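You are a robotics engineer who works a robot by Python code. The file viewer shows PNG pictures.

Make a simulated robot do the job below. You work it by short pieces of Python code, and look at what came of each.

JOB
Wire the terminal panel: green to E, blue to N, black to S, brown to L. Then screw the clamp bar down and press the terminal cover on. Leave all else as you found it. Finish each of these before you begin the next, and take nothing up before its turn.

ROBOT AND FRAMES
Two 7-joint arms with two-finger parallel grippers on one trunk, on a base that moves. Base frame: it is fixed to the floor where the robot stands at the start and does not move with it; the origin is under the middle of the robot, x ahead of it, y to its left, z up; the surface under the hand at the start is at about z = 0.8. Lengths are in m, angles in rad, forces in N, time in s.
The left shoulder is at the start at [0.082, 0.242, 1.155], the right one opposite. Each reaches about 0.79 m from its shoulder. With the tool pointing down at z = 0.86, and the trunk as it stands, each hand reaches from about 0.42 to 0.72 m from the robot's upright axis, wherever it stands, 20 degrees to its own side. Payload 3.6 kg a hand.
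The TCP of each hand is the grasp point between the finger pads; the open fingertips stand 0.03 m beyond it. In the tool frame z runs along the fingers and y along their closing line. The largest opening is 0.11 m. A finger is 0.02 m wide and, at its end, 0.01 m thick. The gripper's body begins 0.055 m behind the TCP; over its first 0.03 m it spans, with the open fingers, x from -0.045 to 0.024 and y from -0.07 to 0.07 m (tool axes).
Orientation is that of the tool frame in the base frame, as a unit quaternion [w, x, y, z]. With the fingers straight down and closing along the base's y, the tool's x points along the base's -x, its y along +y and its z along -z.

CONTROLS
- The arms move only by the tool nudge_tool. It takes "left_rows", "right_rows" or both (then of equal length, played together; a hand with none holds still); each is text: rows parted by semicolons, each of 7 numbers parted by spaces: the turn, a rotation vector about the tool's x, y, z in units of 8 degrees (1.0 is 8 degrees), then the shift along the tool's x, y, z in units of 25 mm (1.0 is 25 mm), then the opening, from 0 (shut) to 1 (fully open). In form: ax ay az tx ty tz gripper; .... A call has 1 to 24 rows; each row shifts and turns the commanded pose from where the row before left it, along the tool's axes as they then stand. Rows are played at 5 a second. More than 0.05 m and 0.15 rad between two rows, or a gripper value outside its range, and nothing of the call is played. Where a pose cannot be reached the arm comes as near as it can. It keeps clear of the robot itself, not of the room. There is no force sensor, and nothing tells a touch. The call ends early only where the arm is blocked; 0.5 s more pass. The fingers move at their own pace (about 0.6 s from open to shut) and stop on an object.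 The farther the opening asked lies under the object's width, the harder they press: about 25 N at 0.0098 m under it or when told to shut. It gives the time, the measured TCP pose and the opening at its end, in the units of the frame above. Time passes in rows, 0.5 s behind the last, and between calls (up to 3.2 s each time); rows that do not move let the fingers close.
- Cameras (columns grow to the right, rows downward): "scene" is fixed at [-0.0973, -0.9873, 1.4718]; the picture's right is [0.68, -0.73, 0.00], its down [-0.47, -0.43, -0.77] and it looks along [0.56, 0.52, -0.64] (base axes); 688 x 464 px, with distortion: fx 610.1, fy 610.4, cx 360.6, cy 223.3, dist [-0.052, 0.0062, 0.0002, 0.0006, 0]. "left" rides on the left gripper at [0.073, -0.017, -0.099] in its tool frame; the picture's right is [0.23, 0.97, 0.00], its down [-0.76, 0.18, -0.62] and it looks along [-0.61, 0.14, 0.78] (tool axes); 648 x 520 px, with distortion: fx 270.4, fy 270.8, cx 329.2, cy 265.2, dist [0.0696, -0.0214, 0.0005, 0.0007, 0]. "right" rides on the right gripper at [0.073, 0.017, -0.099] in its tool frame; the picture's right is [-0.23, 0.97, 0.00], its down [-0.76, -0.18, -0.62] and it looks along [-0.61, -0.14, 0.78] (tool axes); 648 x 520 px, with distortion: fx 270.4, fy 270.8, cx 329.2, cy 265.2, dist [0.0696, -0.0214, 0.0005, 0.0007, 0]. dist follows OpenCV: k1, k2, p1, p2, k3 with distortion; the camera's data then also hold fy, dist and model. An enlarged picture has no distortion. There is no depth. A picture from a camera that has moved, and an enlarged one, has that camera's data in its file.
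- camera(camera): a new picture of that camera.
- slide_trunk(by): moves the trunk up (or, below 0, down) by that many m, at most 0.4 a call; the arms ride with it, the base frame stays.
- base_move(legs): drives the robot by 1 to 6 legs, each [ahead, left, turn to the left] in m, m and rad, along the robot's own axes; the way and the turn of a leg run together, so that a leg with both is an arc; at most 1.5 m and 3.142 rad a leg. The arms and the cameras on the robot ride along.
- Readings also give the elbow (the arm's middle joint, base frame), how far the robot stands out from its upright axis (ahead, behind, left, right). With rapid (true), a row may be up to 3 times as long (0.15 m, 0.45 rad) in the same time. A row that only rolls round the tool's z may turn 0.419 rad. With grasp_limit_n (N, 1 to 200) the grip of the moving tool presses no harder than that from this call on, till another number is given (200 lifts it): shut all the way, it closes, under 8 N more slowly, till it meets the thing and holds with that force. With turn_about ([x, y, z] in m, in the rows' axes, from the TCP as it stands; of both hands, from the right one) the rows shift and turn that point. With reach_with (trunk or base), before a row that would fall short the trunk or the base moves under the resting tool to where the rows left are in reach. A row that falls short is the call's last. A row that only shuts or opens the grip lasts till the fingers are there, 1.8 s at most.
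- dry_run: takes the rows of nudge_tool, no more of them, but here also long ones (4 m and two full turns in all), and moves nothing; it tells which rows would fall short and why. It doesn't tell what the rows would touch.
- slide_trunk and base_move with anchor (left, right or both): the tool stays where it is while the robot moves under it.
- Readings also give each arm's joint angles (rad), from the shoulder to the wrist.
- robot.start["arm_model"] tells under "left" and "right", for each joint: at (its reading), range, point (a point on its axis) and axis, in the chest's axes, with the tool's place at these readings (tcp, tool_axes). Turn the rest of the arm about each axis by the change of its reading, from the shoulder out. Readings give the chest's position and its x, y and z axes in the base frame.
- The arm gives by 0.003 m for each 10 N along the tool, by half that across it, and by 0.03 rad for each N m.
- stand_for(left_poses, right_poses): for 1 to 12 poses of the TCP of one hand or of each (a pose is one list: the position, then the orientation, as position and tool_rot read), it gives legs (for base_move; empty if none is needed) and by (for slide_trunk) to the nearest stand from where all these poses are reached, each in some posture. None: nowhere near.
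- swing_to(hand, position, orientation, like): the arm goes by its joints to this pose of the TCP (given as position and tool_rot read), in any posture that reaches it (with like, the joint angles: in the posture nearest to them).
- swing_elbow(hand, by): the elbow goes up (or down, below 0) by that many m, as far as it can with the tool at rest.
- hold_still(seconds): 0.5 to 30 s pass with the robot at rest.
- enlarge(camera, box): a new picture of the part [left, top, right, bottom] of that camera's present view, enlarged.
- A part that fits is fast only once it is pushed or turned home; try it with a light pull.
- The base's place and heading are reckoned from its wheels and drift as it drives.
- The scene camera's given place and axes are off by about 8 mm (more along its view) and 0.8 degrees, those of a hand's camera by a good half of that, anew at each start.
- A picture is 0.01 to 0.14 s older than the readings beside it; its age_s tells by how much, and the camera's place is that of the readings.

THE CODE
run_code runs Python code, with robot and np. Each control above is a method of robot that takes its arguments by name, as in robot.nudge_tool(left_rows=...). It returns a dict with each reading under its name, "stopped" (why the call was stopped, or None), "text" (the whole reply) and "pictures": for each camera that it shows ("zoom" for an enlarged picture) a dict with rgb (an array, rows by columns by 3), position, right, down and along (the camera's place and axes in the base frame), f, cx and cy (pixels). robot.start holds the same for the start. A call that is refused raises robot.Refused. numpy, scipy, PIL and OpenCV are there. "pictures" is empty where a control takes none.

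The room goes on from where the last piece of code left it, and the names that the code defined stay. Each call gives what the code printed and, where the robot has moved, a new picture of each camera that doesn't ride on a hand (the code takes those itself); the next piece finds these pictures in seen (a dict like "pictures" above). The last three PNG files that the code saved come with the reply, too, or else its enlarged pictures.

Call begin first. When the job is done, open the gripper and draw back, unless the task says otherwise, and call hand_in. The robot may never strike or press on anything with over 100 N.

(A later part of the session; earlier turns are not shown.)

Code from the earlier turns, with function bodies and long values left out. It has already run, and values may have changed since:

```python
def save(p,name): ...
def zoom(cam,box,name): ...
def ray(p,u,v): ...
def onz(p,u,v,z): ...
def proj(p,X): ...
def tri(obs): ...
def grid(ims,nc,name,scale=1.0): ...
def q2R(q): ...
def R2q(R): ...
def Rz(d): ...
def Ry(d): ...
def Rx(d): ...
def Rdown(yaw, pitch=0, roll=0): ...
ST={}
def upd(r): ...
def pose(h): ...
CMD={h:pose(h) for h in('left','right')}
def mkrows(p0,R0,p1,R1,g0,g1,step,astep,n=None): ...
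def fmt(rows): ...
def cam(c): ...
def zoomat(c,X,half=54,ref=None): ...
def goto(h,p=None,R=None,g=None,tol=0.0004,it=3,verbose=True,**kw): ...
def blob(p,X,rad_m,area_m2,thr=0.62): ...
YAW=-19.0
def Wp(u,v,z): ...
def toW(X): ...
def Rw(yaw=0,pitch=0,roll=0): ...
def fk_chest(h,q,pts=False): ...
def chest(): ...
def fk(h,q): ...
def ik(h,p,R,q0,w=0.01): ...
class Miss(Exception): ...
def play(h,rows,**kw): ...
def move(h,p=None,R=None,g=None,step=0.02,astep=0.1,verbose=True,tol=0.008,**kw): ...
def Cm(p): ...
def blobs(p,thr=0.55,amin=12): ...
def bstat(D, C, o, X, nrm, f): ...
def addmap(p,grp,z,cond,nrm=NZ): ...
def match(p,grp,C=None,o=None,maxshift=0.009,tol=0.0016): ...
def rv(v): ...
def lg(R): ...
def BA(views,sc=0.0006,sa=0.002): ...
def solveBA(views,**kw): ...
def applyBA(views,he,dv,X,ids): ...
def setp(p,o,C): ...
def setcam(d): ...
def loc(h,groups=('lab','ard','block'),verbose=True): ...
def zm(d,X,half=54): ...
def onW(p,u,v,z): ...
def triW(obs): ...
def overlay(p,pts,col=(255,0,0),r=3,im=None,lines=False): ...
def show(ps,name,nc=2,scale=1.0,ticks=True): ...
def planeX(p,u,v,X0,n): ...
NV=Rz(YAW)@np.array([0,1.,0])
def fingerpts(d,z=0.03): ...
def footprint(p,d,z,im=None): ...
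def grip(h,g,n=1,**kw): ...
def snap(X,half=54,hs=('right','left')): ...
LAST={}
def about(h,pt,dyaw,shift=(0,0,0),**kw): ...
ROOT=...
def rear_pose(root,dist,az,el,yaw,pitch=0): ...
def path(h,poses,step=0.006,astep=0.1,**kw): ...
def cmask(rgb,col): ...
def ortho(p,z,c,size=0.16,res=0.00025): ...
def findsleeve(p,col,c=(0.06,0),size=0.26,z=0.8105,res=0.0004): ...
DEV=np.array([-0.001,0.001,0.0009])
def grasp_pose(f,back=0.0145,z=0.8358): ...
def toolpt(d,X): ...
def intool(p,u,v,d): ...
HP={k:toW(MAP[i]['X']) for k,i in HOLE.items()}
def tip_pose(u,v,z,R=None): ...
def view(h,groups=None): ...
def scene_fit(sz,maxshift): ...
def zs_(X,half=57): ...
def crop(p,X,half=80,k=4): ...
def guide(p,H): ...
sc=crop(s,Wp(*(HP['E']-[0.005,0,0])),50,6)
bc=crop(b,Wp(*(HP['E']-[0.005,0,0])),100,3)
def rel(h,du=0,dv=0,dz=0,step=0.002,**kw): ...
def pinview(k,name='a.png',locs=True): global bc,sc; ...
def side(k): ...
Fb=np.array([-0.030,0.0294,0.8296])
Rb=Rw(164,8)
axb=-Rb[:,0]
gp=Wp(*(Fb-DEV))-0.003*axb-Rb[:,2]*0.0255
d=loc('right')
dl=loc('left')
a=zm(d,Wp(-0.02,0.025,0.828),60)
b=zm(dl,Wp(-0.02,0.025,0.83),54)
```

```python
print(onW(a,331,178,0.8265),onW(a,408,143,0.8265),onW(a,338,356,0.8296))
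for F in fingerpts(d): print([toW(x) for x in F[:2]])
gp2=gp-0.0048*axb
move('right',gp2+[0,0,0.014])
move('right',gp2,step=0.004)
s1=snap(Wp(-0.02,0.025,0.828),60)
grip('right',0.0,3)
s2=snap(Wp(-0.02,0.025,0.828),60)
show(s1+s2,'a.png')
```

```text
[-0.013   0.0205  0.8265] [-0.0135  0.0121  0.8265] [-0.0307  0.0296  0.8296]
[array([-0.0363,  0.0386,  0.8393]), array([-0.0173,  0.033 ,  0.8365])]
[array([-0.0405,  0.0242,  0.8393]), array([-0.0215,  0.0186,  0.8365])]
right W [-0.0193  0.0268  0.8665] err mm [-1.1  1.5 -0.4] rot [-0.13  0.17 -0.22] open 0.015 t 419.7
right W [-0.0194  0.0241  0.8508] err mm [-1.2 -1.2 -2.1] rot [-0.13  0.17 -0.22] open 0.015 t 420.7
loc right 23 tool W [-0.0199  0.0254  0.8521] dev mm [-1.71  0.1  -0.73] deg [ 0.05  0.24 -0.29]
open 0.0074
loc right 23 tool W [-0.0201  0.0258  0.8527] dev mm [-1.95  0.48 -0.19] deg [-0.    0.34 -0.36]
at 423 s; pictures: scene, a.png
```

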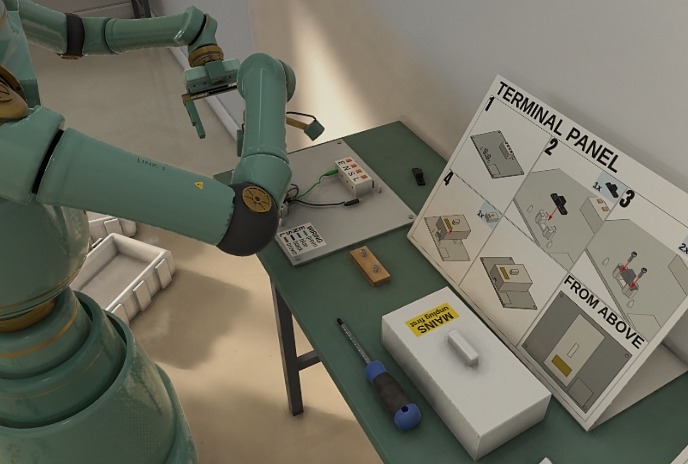

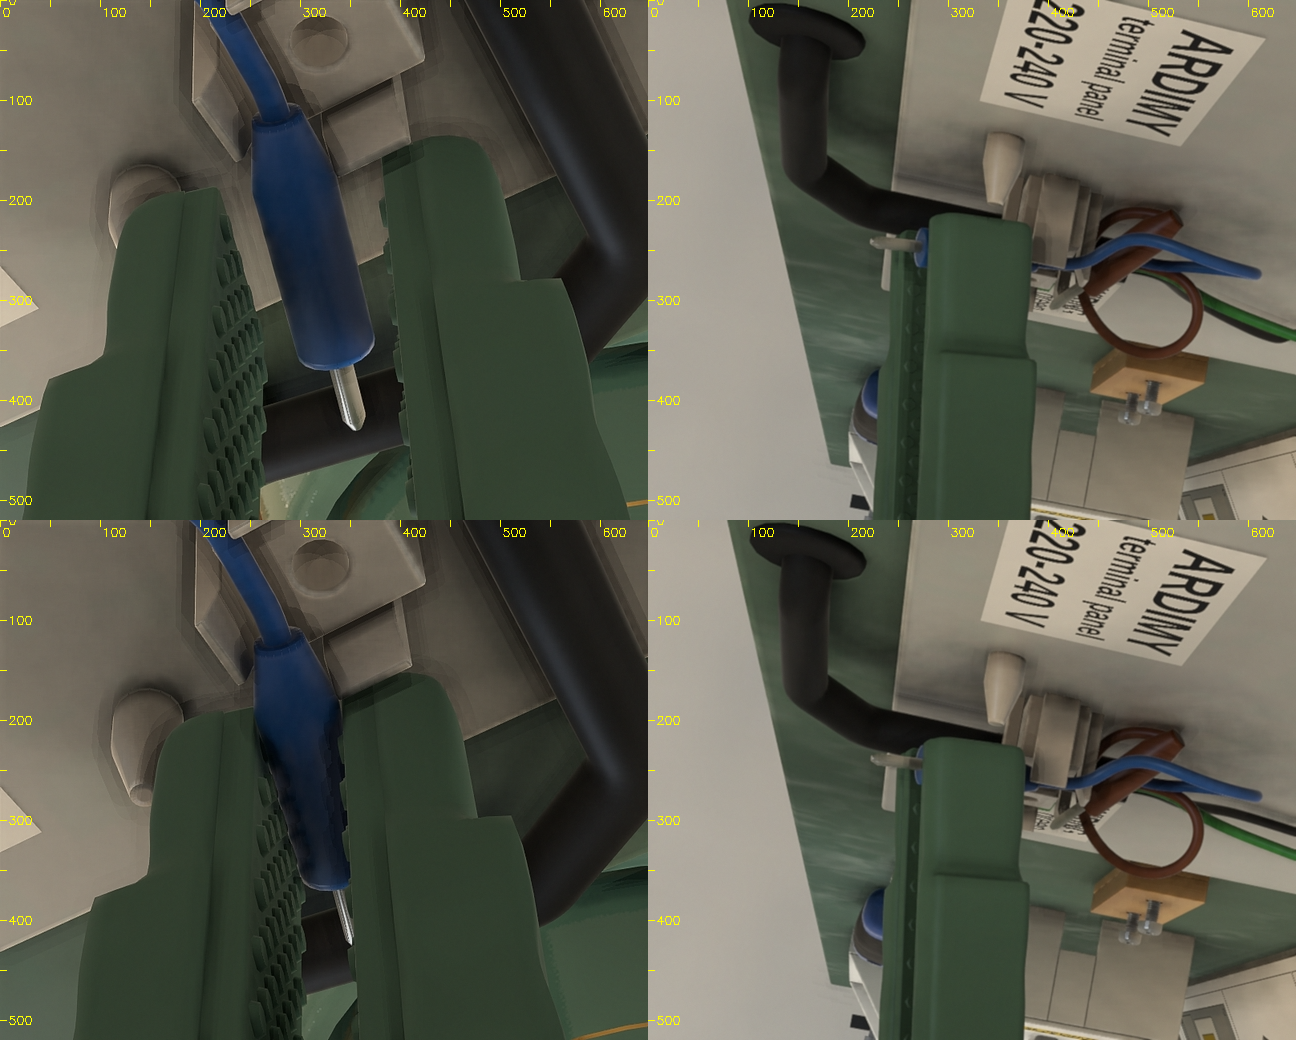

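```python
dR=LAST['right']
TIP=intool(s2[1],223,239,dR);print('tip',TIP,'front',intool(s2[1],274,243,dR))
REAR=np.array([0.019,0,0.0255])
move('right',CMD['right'][0]+[0,0,0.016],step=0.004)
path('right',[rear_pose(ROOT['blue'],0.058,112,28,135,4),rear_pose(ROOT['blue'],0.072,88,27,100),rear_pose(ROOT['blue'],0.08,65,25,70)],step=0.008)
c1=cam('right')
path('right',[rear_pose(ROOT['blue'],0.085,42,25,42),rear_pose(ROOT['blue'],0.083,20,25,18),rear_pose(ROOT['blue'],0.078,5,25,0)],step=0.008)
c2=cam('right')
path('right',[tip_pose(0.121,HP['N'][1]-0.001,0.84)],step=0.004)
move('left',Wp(0.09,0.19,0.89),Rw(-90,55))
move('left',Wp(0.09,0.14,0.875),Rw(-90,52))
s1=snap(Wp(0.1,0.01,0.825),80)
show([c1,c2]+s1,'a.png')
```

```text
tip [-0.0185 -0.      0.0261] front [-0.0072 -0.      0.0265]
right W [-0.0191  0.0253  0.868 ] err mm [-0.9 -0.  -0.9] rot [-0.14  0.18 -0.37] open 0.0074 t 427.3
left W [0.0907 0.1902 0.8892] err mm [ 0.7  0.2 -0.8] rot [-0.27  0.08  0.03] open 0.1098 t 437.6
left W [0.0919 0.1413 0.8745] err mm [ 1.9  1.3 -0.5] rot [-0.03 -0.22 -0.01] open 0.1098 t 438.6
loc right 11 tool W [0.1027 0.0065 0.8647] dev mm [-0.84  1.06 -0.46] deg [-0.08 -0.03 -0.07]
at 439 s; pictures: scene, a.png
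```

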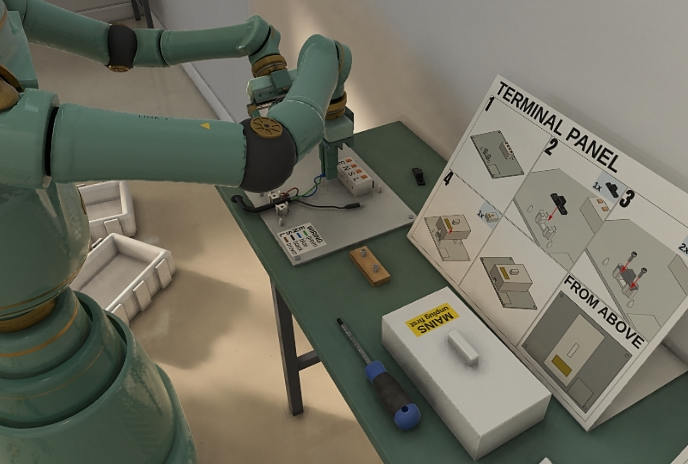

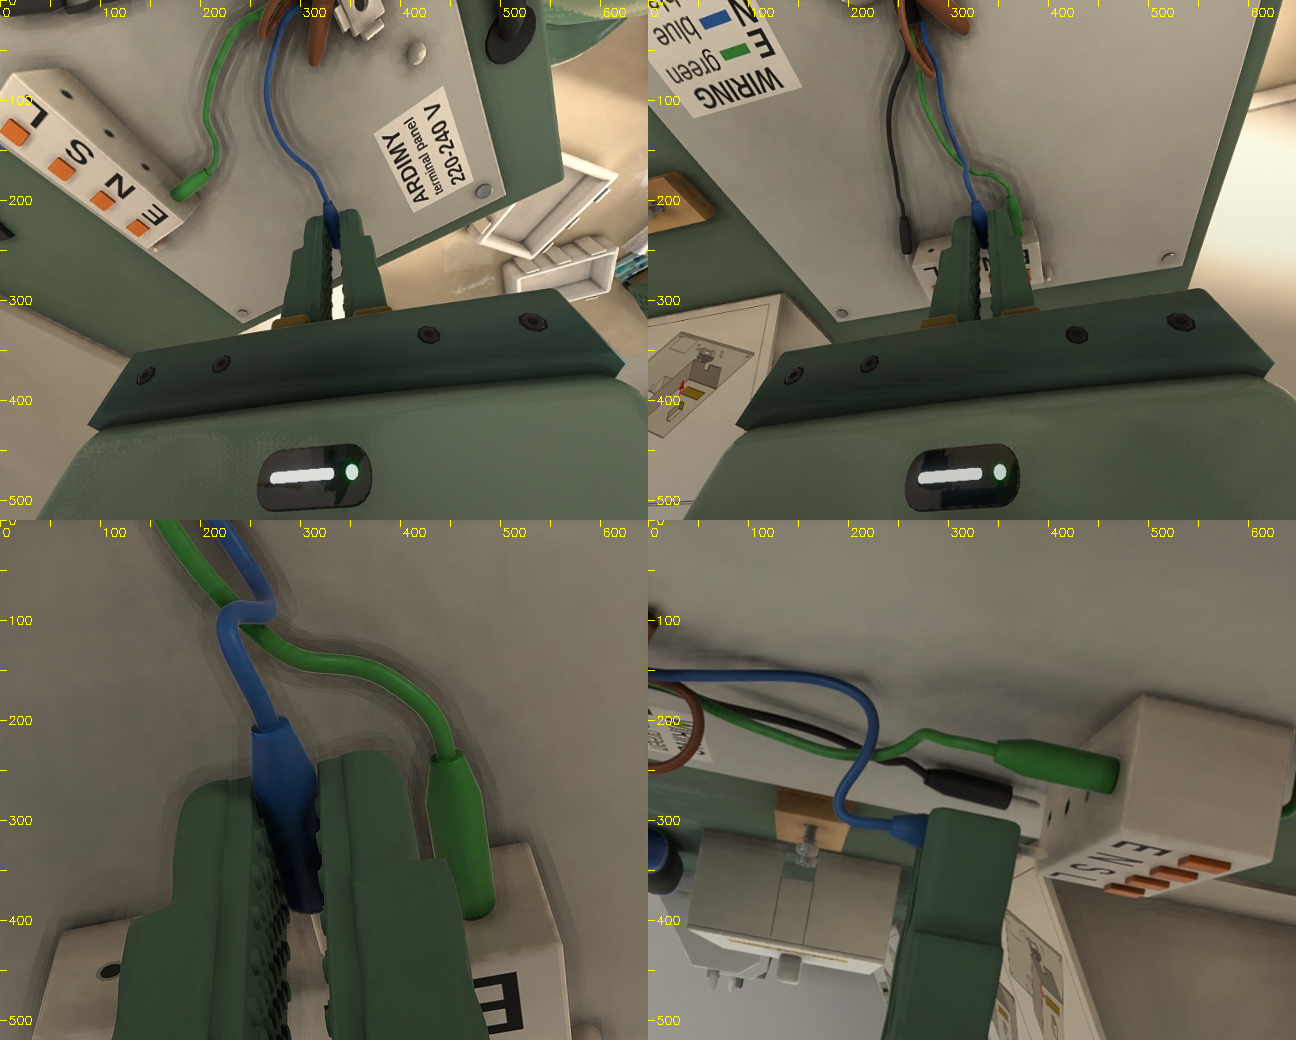

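```python
move('left',Wp(0.11,0.135,0.895),Rw(-90,45))
DEV=np.array([-0.0014,0.0007,0.0002])
path('right',[tip_pose(0.1235,HP['N'][1],0.84),tip_pose(0.1235,HP['N'][1],HP['N'][2])],step=0.004)
pinview('N')
```

```text
left W [0.1113 0.1365 0.8948] err mm [ 1.3  1.5 -0.2] rot [-0.2   0.07  0.1 ] open 0.1098 t 443.1
loc right 6 tool W [0.1061 0.0074 0.8477] dev mm [-0.31  0.68 -0.21] deg [-0.05  0.01 -0.07]
at 445 s; pictures: scene, a.png
```

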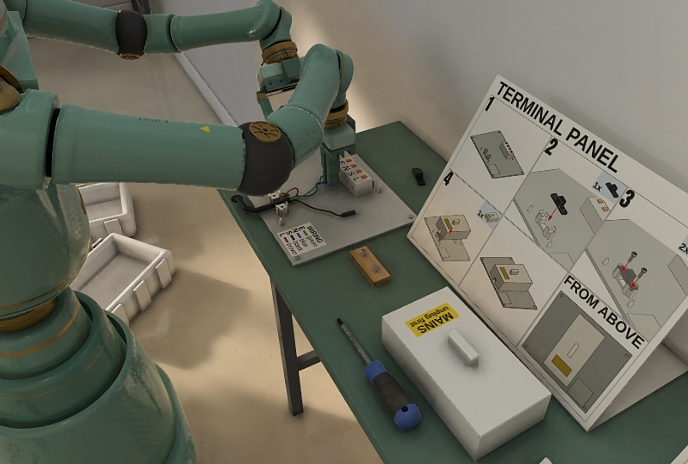

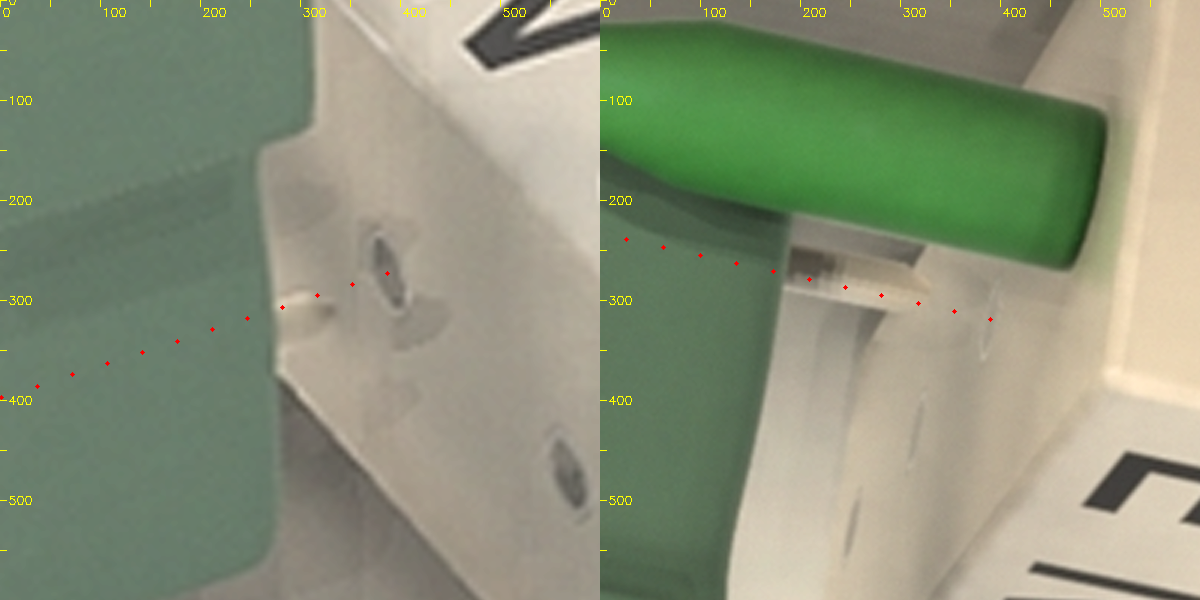

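```python
X,e=triW([(sc,336,309),(bc,331,294)]);print(X,e,(X-HP['N'])*1000)
dd=(HP['N']-X)*1000
rel('right',dd[0]-1.5,dd[1],dd[2])
pinview('N')
```

```text
[0.125  0.007  0.8212] [0.04 0.04] [-3.2558 -0.4945 -0.8331]
loc right 5 tool W [0.1074 0.0082 0.8484] dev mm [-0.8   0.93 -0.29] deg [-0.05  0.01 -0.08]
at 450 s; pictures: scene, a.png
```

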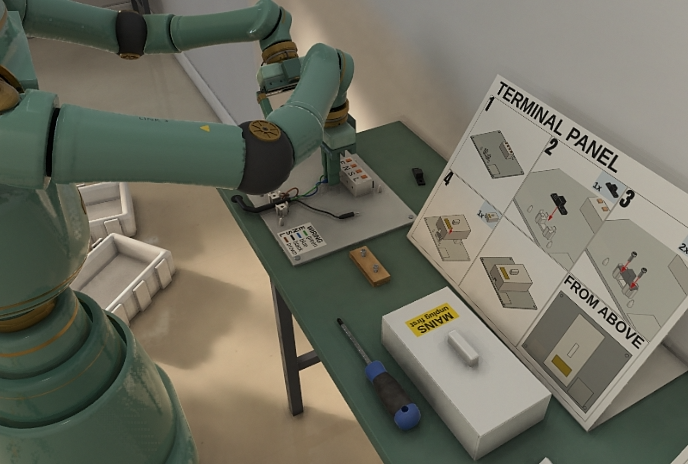

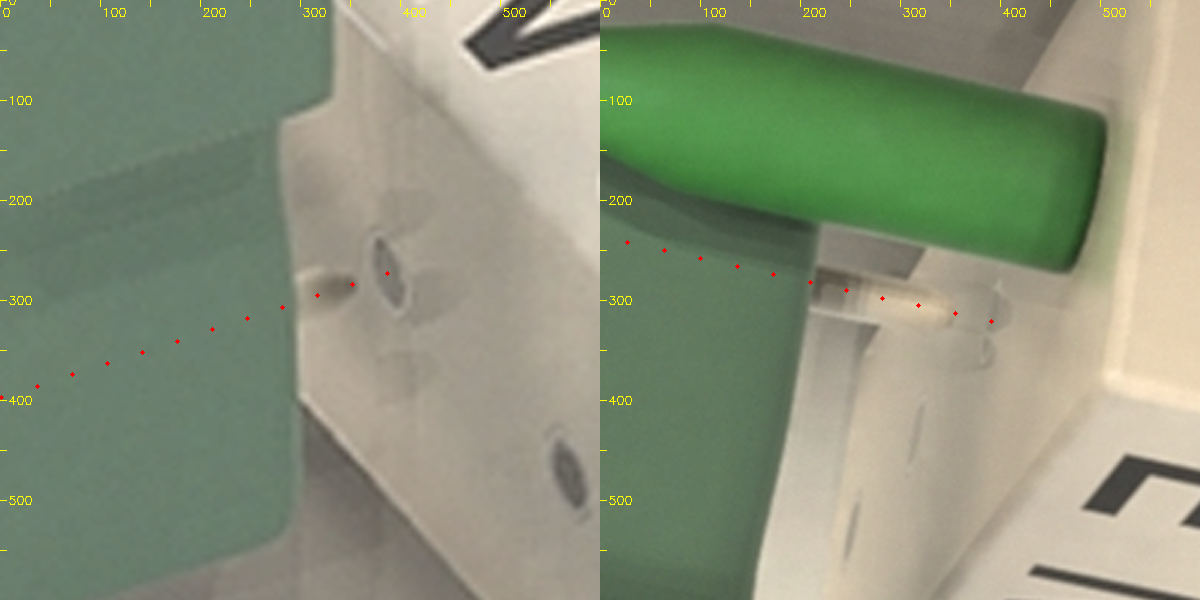

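```python
rel('right',5,0,0,step=0.001);d=loc('right');ims=[side('N')]
rel('right',5.6,0,0,step=0.001);d=loc('right');ims.append(side('N'))
rel('right',-0.8,0,0,step=0.001)
grip('right',0.10,1)
rel('right',-6.5,0,0,step=0.004)
grip('right',0.0,2);d=loc('right');ims.append(side('N'))
show(ims,'b.png',3)
pinview('N')
```

```text
loc right 6 tool W [0.1121 0.0079 0.8484] dev mm [-1.09  0.67 -0.27] deg [ 0.    0.04 -0.03]
loc right 3 tool W [0.1159 0.0078 0.8488] dev mm [-2.84  0.54  0.05] deg [ 0.03  0.11 -0.14]
open 0.0112
open 0.0074
loc right 6 tool W [0.1105 0.0079 0.8481] dev mm [-1.04  0.63 -0.61] deg [ 0.12  0.06 -0.05]
loc right 6 tool W [0.1105 0.0079 0.8481] dev mm [-1.04  0.64 -0.6 ] deg [ 0.11  0.06 -0.05]
at 460 s; pictures: scene, b.png, a.png
```

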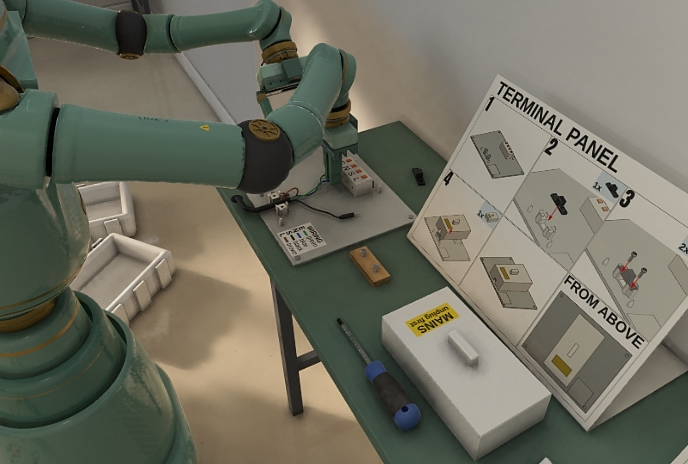

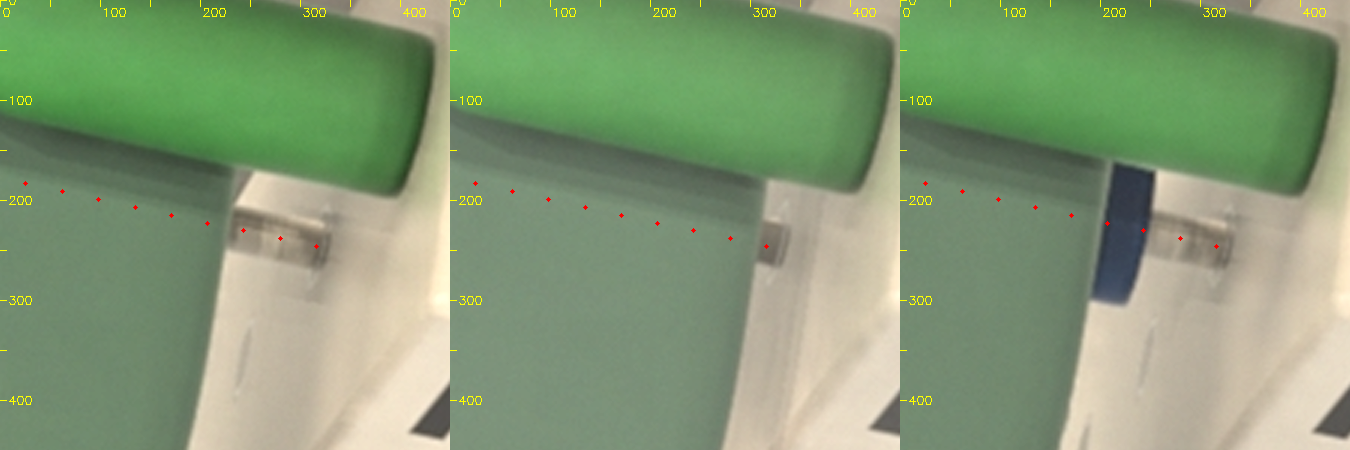

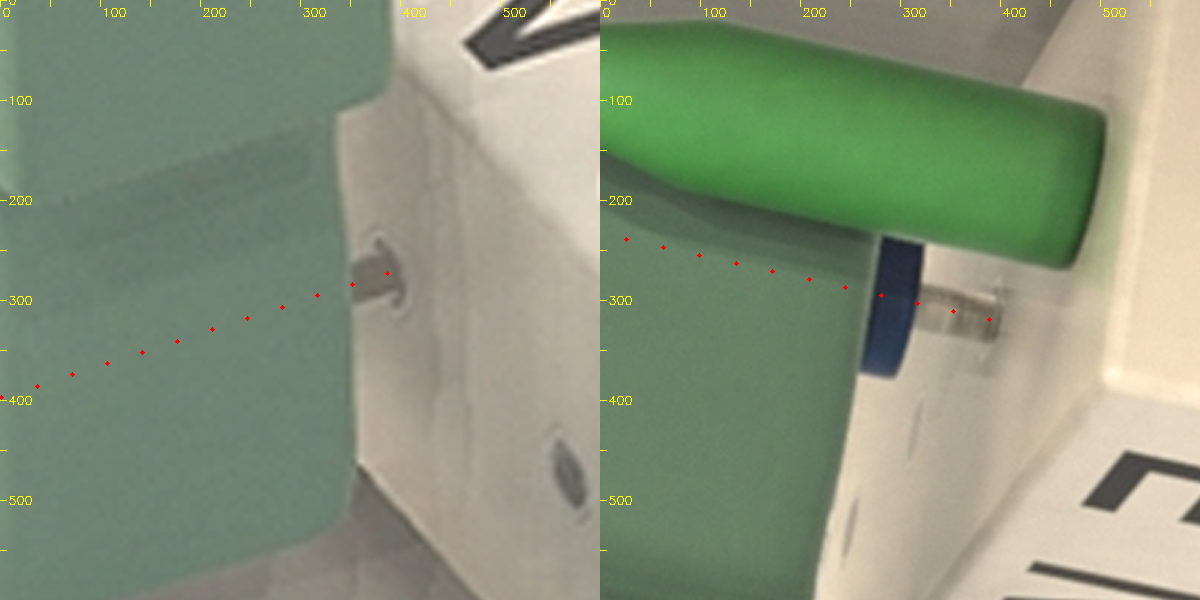

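```python
ims=[]
for du in (6.5,2,-4,-2,5,-3):
    rel('right',du,0,0,step=0.001);d=loc('right');ims.append(side('N'))
grip('right',0.10,2)
rel('right',-2,0,0);rel('right',0,0,40,step=0.008)
ims.append(side('N'))
show(ims,'a.png',4,0.8)
move('right',Wp(0.06,-0.02,0.90),Rw(0),g=0.6)
d=loc('right');a=zm(d,Wp(0.07,-0.02,0.81),170);dl=loc('left');b=zm(dl,Wp(0.09,0.0,0.82),80)
show([a,b],'b.png')
```

```text
loc right 4 tool W [0.115  0.0078 0.8484] dev mm [-2.98  0.59 -0.35] deg [ 0.19  0.18 -0.01]
loc right 4 tool W [0.1155 0.0078 0.8475] dev mm [-4.53  0.55 -1.26] deg [0.07 0.51 0.03]
loc right 4 tool W [0.1152 0.0079 0.8481] dev mm [-0.75  0.67 -0.61] deg [ 0.12  0.   -0.04]
loc right 4 tool W [0.1147 0.008  0.8477] dev mm [ 0.7   0.72 -1.02] deg [ 0.09 -0.16 -0.08]
loc right 4 tool W [0.1152 0.0079 0.8475] dev mm [-3.74  0.63 -1.26] deg [ 0.02  0.3  -0.09]
loc right 3 tool W [0.1153 0.008  0.848 ] dev mm [-0.71  0.74 -0.73] deg [ 0.13 -0.04 -0.06]
open 0.0112
right W [ 0.0581 -0.0188  0.8997] err mm [-1.9  1.2 -0.3] rot [ 0.04 -0.23 -0.  ] open 0.0664 t 474.5
loc right 30 tool W [ 0.0594 -0.0192  0.8991] dev mm [-0.56  0.77 -0.92] deg [ 0.19 -0.2  -0.14]
loc left 21 tool W [0.1107 0.1354 0.895 ] dev mm [ 0.71  0.45 -0.02] deg [-0.23  0.03 -0.  ]
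at 475 s; pictures: scene, a.png, b.png
```

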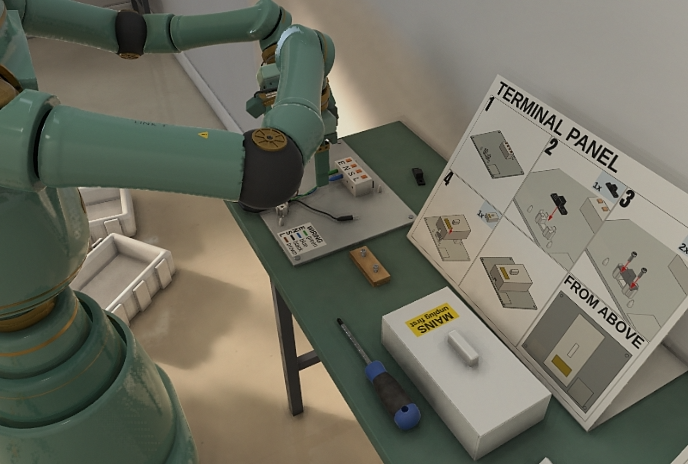

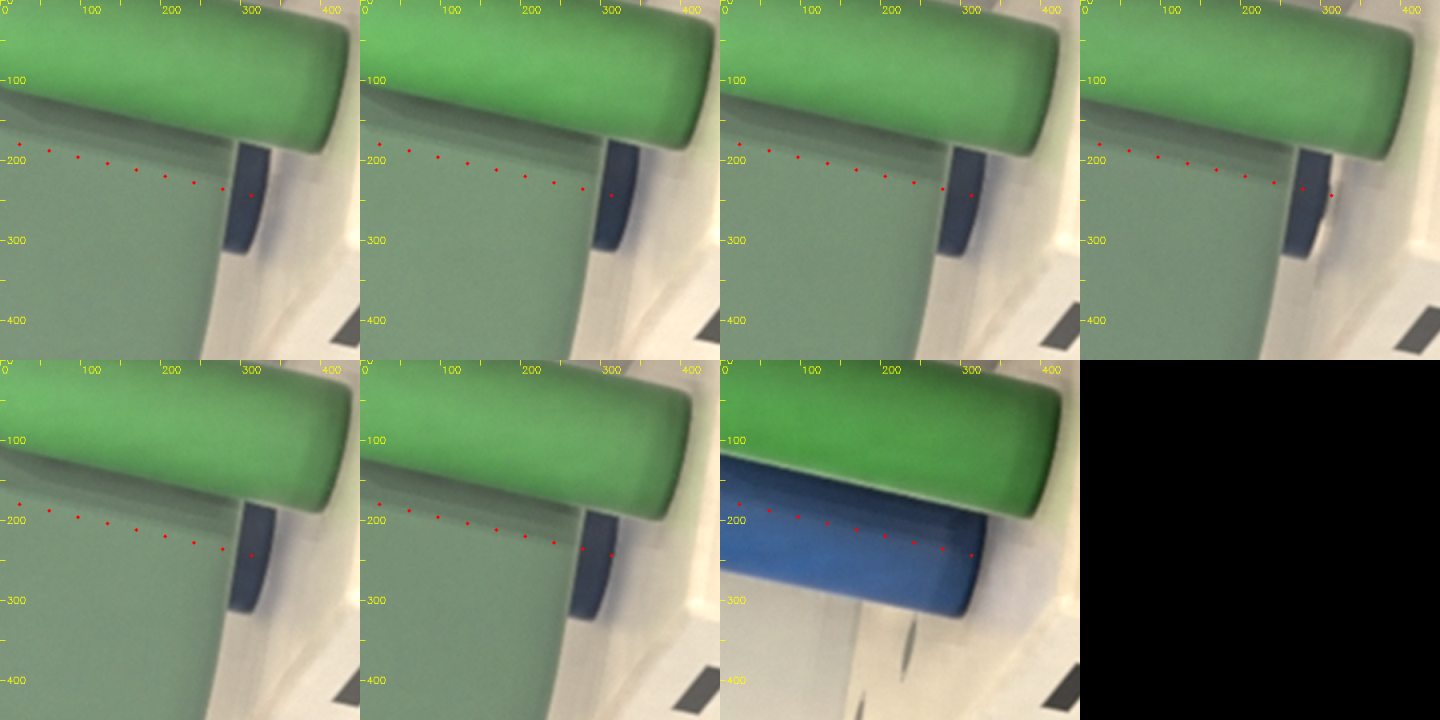

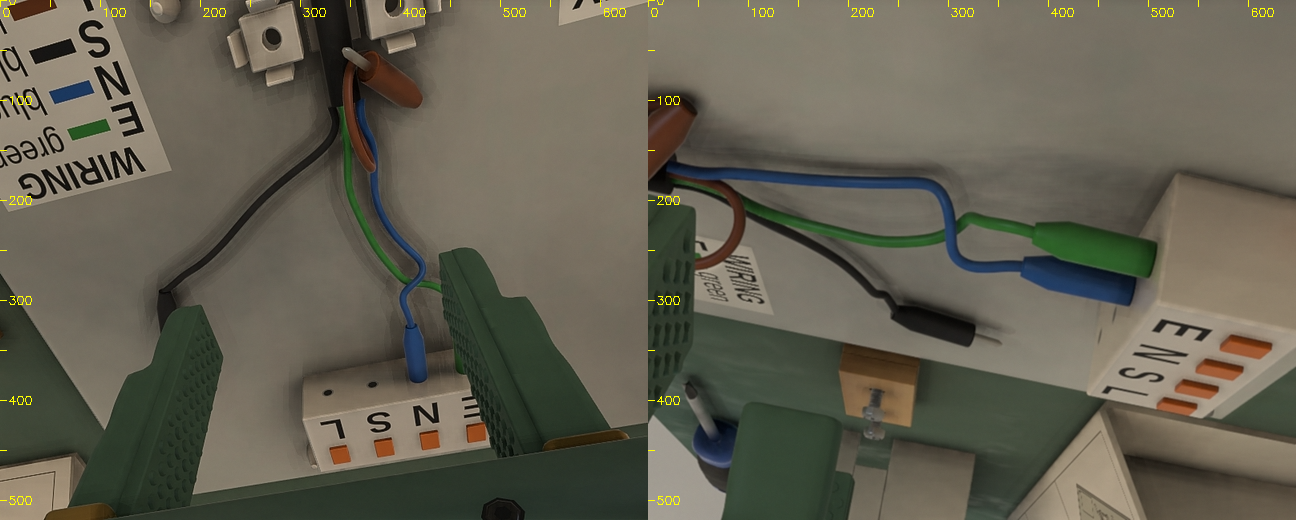

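```python
move('right',Wp(0.075,-0.06,0.875),Rw(-40),g=1.0)
d=loc('right');ims=[];F=[]
for i in range(12):
    p=zm(d,Wp(0.07,-0.07,0.81),170);f,im=findsleeve(p,'black',(0.07,-0.07),0.16);ims.append(im);upd(robot.hold_still(seconds=0.5))
    if f: 
        r0=f[0]-[0.019,-0.007];print(f[0],round(f[1]),'r',np.linalg.norm(r0).round(4),'az',np.degrees(np.arctan2(r0[1],r0[0])).round())
    else: print(None)
grid(ims,4,'a.png')
```

```text
right W [ 0.0743 -0.0599  0.872 ] err mm [-0.7  0.1 -3. ] rot [ 0.18  0.32 -0.49] open 0.1102 t 480.1
loc right 22 tool W [ 0.075  -0.0597  0.8725] dev mm [ 0.    0.3  -2.46] deg [ 0.05  0.25 -0.37]
[ 0.0967 -0.0969] -25 r 0.1188 az -49.0
[ 0.0687 -0.0844] 156 r 0.092 az -57.0
[ 0.0966 -0.0966] -24 r 0.1185 az -49.0
[ 0.0966 -0.0966] -23 r 0.1185 az -49.0
[ 0.0971 -0.0964] -24 r 0.1187 az -49.0
[ 0.0684 -0.0835] 157 r 0.0911 az -57.0
[ 0.0967 -0.0979] -26 r 0.1195 az -49.0
[ 0.0969 -0.0966] -19 r 0.1187 az -49.0
[ 0.097  -0.0972] -25 r 0.1192 az -49.0
[ 0.0966 -0.098 ] -26 r 0.1196 az -50.0
[ 0.0964 -0.0976] -24 r 0.1191 az -50.0
[ 0.0966 -0.0976] -25 r 0.1193 az -49.0
at 487 s; pictures: scene, a.png
```

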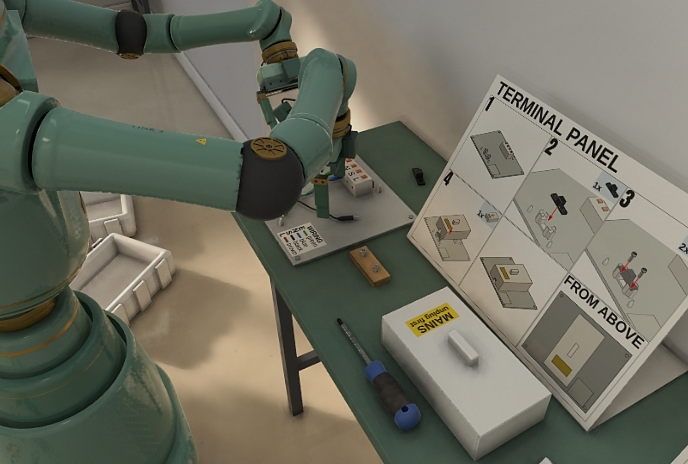

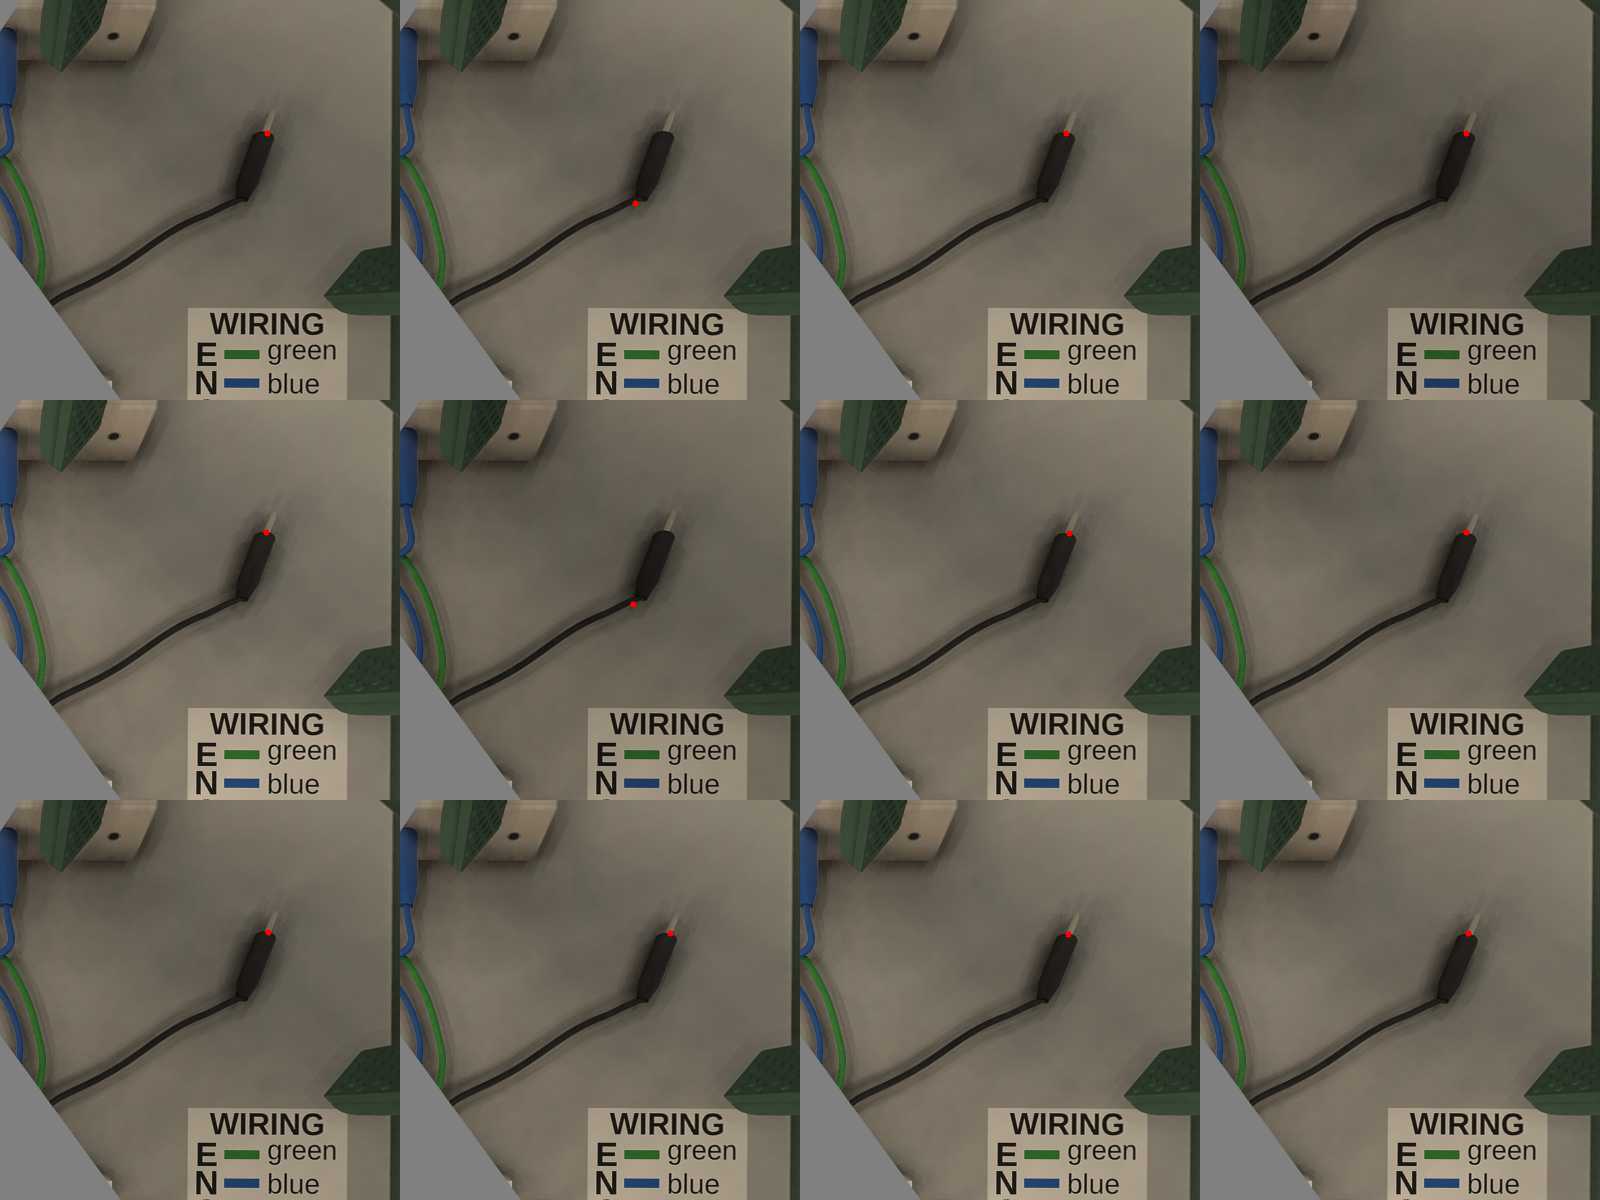

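```python
def servo(h,target,R=None,n=2,tol=0.0003,step=0.008,verbose=True,**kw):
    # brings the camera-measured TCP to target (base frame)
    R=CMD[h][1] if R is None else R
    move(h,np.array(target)-Rz(YAW)@DV[h],R,step=step,verbose=False,**kw)
    for i in range(n):
        d=loc(h,verbose=False);DV[h]=d['dev'].copy();e=np.array(target)-d['tool'][0]
        if np.linalg.norm(e)<tol or i==n-1: break
        move(h,CMD[h][0]+e,step=step,verbose=False)
    LAST[h]=d
    if verbose: print('servo',h,len(d['obs']),toW(d['tool'][0]),'err',((-e@Rz(YAW))*1000).round(2),'dev',(d['dev']*1000).round(1),'deg',(np.degrees(lg(d['tool'][1]@R.T))@Rz(YAW)).round(2))
    return d
DV={'right':np.array([0,0,-0.002]),'left':np.zeros(3)}
p=zm(d,Wp(0.07,-0.07,0.81),170);f,im=findsleeve(p,'black',(0.07,-0.07),0.16);print(f)
assert np.linalg.norm(f[0]-[0.0967,-0.0965])<0.004 or np.linalg.norm(f[0]-[0.0685,-0.084])<0.004
yaw=-20;fr=np.array([0.0967,-0.0965]);c=fr-0.014*np.array([np.cos(np.radians(yaw)),np.sin(np.radians(yaw))])
d=servo('right',Wp(c[0],c[1],0.852),Rw(yaw),g=0.25)
a=zm(d,Wp(c[0],c[1],0.81),60)
f,im=findsleeve(a,'black',c,0.08);print(f)
d=servo('right',Wp(c[0],c[1],0.8372),n=1,step=0.005)
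b=zm(d,Wp(c[0],c[1],0.81),60)
grip('right',0.0,3)
s2=snap(Wp(c[0],c[1],0.81),60)
show([footprint(a,d,0.8105),b]+s2,'a.png')
```

```text
(array([ 0.0948, -0.0998]), np.float64(-30.67188570767058), np.float64(0.03127674264058651), np.float64(0.00027856))
servo right 20 [ 0.0838 -0.0922  0.8519] err [ 0.28 -0.47 -0.11] dev [-0.9  2.1 -1.7] deg [-0.05 -0.06 -0.19]
(array([ 0.0963, -0.0991]), np.float64(-25.081868599234394), np.float64(0.03056990104747525), np.float64(0.00027216))
servo right 19 [ 0.0833 -0.0915  0.8373] err [-0.23  0.24  0.15] dev [-1.1  2.4 -1.5] deg [-0.08  0.01 -0.18]
open 0.0072
loc right 19 tool W [ 0.0836 -0.091   0.8378] dev mm [-0.83  2.79 -1.1 ] deg [-0.07  0.03 -0.16]
at 496 s; pictures: scene, a.png
```

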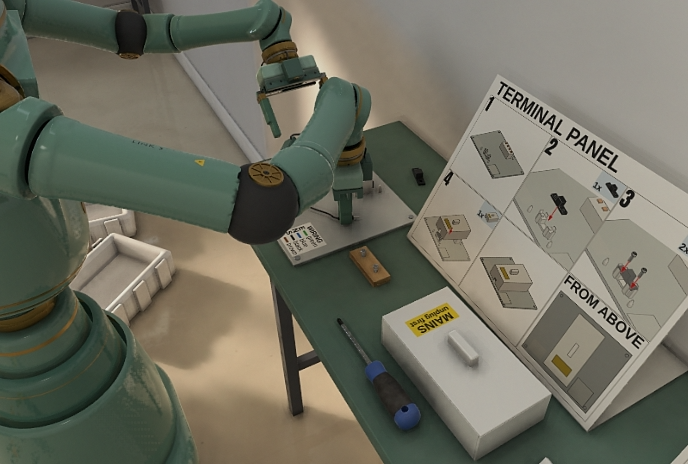

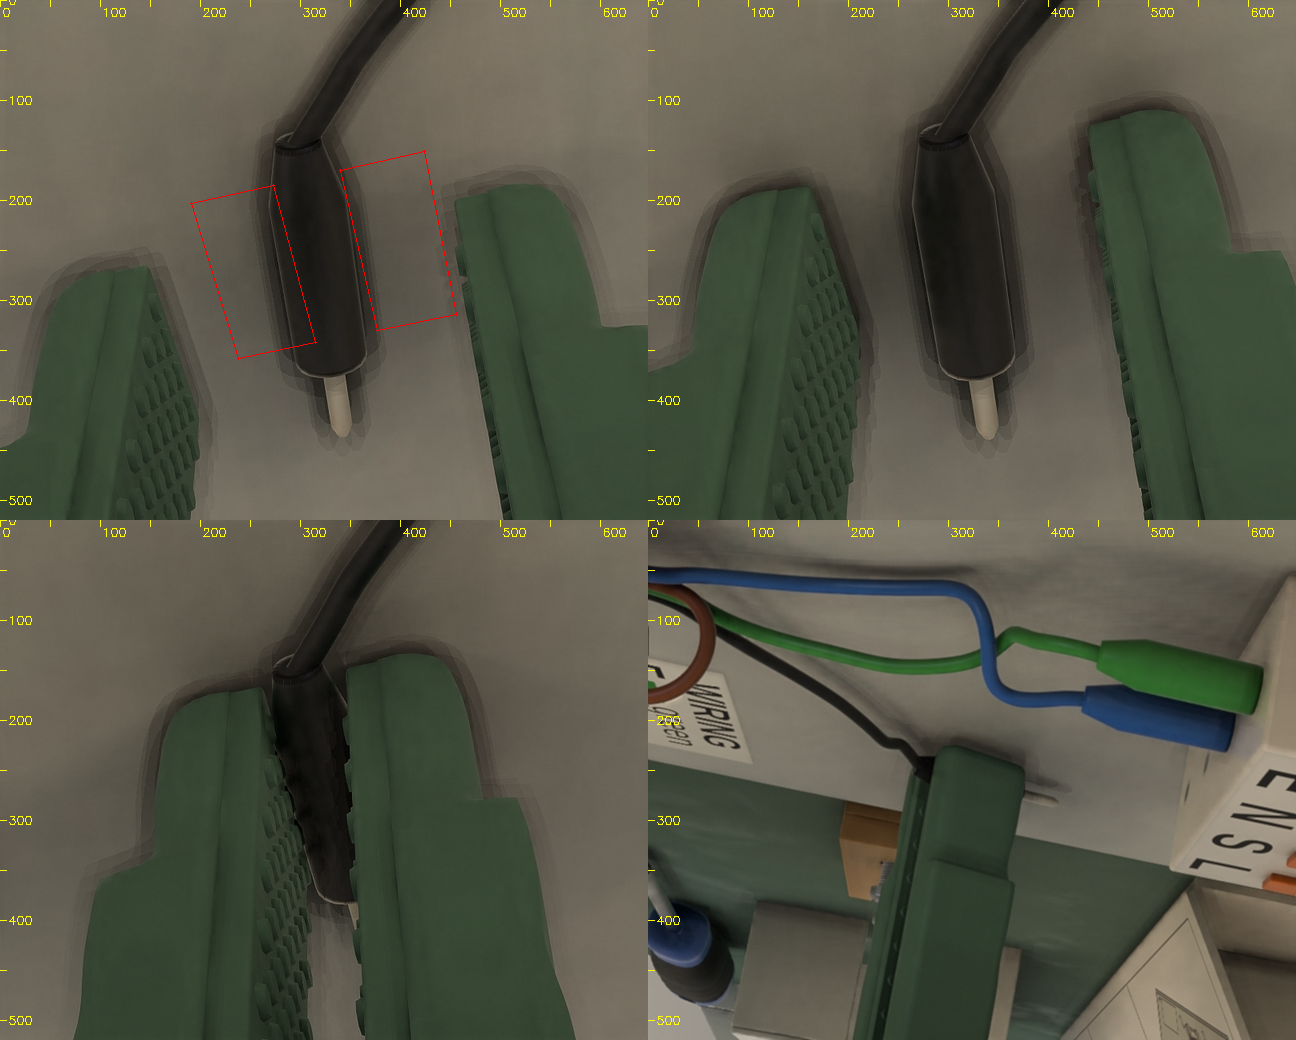

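```python
dR=LAST['right']
TIP=intool(s2[1],411,282,dR);print('tip',TIP)
rel('right',0,0,12,step=0.004)
print(ST['right_elbow'])
r=upd(robot.swing_elbow(hand='right',by=0.06));print(r['stopped'],ST['right_elbow'],ST['right_joint angles'])
d=loc('right');DEV=d['dev']
path('right',[tip_pose(0.116,-0.045,0.826,Rw(-8)),tip_pose(0.120,HP['S'][1]-0.002,0.824)],step=0.006)
d=servo('right',Wp(0.1235,HP['S'][1],HP['S'][2])-Rw(0)@TIP,Rw(0),step=0.003)
pinview('S')
```

```text
tip [-0.024  -0.      0.0284]
[0.2194, -0.5395, 1.063]
None [0.2313, -0.5445, 1.1203] [1.639, 0.585, -1.784, 1.471, 1.96, -1.539, 1.709]
loc right 22 tool W [ 0.0831 -0.0924  0.8503] dev mm [-1.34  1.45 -0.6 ] deg [-0.01  0.06 -0.18]
servo right 10 [ 0.0992 -0.012   0.8504] err [-0.28  0.45 -0.01] dev [-0.8  1.2 -0.8] deg [-0.14 -0.12 -0.26]
loc right 10 tool W [ 0.0992 -0.012   0.8504] dev mm [-0.79  1.15 -0.78] deg [-0.13 -0.12 -0.24]
at 507 s; pictures: scene, a.png
```

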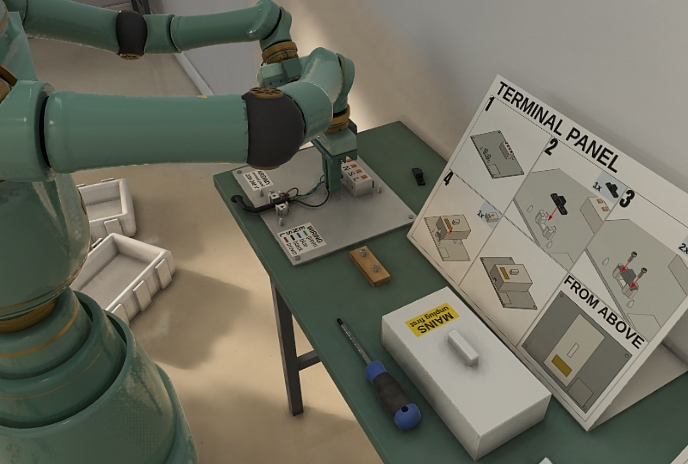

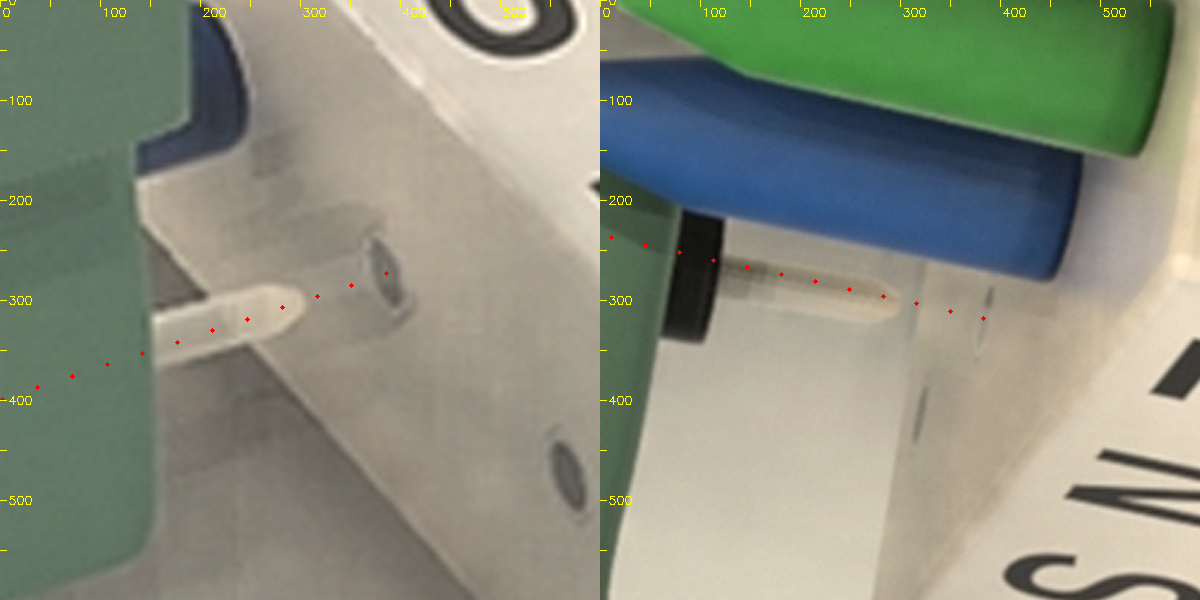

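```python
X,e=triW([(sc,305,299),(bc,301,304)]);dd=(HP['S']-X)*1000;print(dd,e)
rel('right',dd[0]+3,dd[1],dd[2],step=0.001);d=loc('right');ims=[side('S')]
rel('right',6,0,0,step=0.001);d=loc('right');ims.append(side('S'))
show(ims,'b.png',3)
pinview('S')
```

```text
[ 4.8036  0.1978 -0.1891] [0.05 0.05]
loc right 6 tool W [ 0.106  -0.0121  0.8503] dev mm [-1.81  0.89 -0.69] deg [ 0.01  0.   -0.11]
loc right 5 tool W [ 0.1103 -0.0121  0.8506] dev mm [-3.47  0.92 -0.4 ] deg [ 0.06  0.16 -0.08]
loc right 5 tool W [ 0.1103 -0.0121  0.8506] dev mm [-3.44  0.92 -0.36] deg [ 0.07  0.17 -0.08]
at 516 s; pictures: scene, b.png, a.png
```

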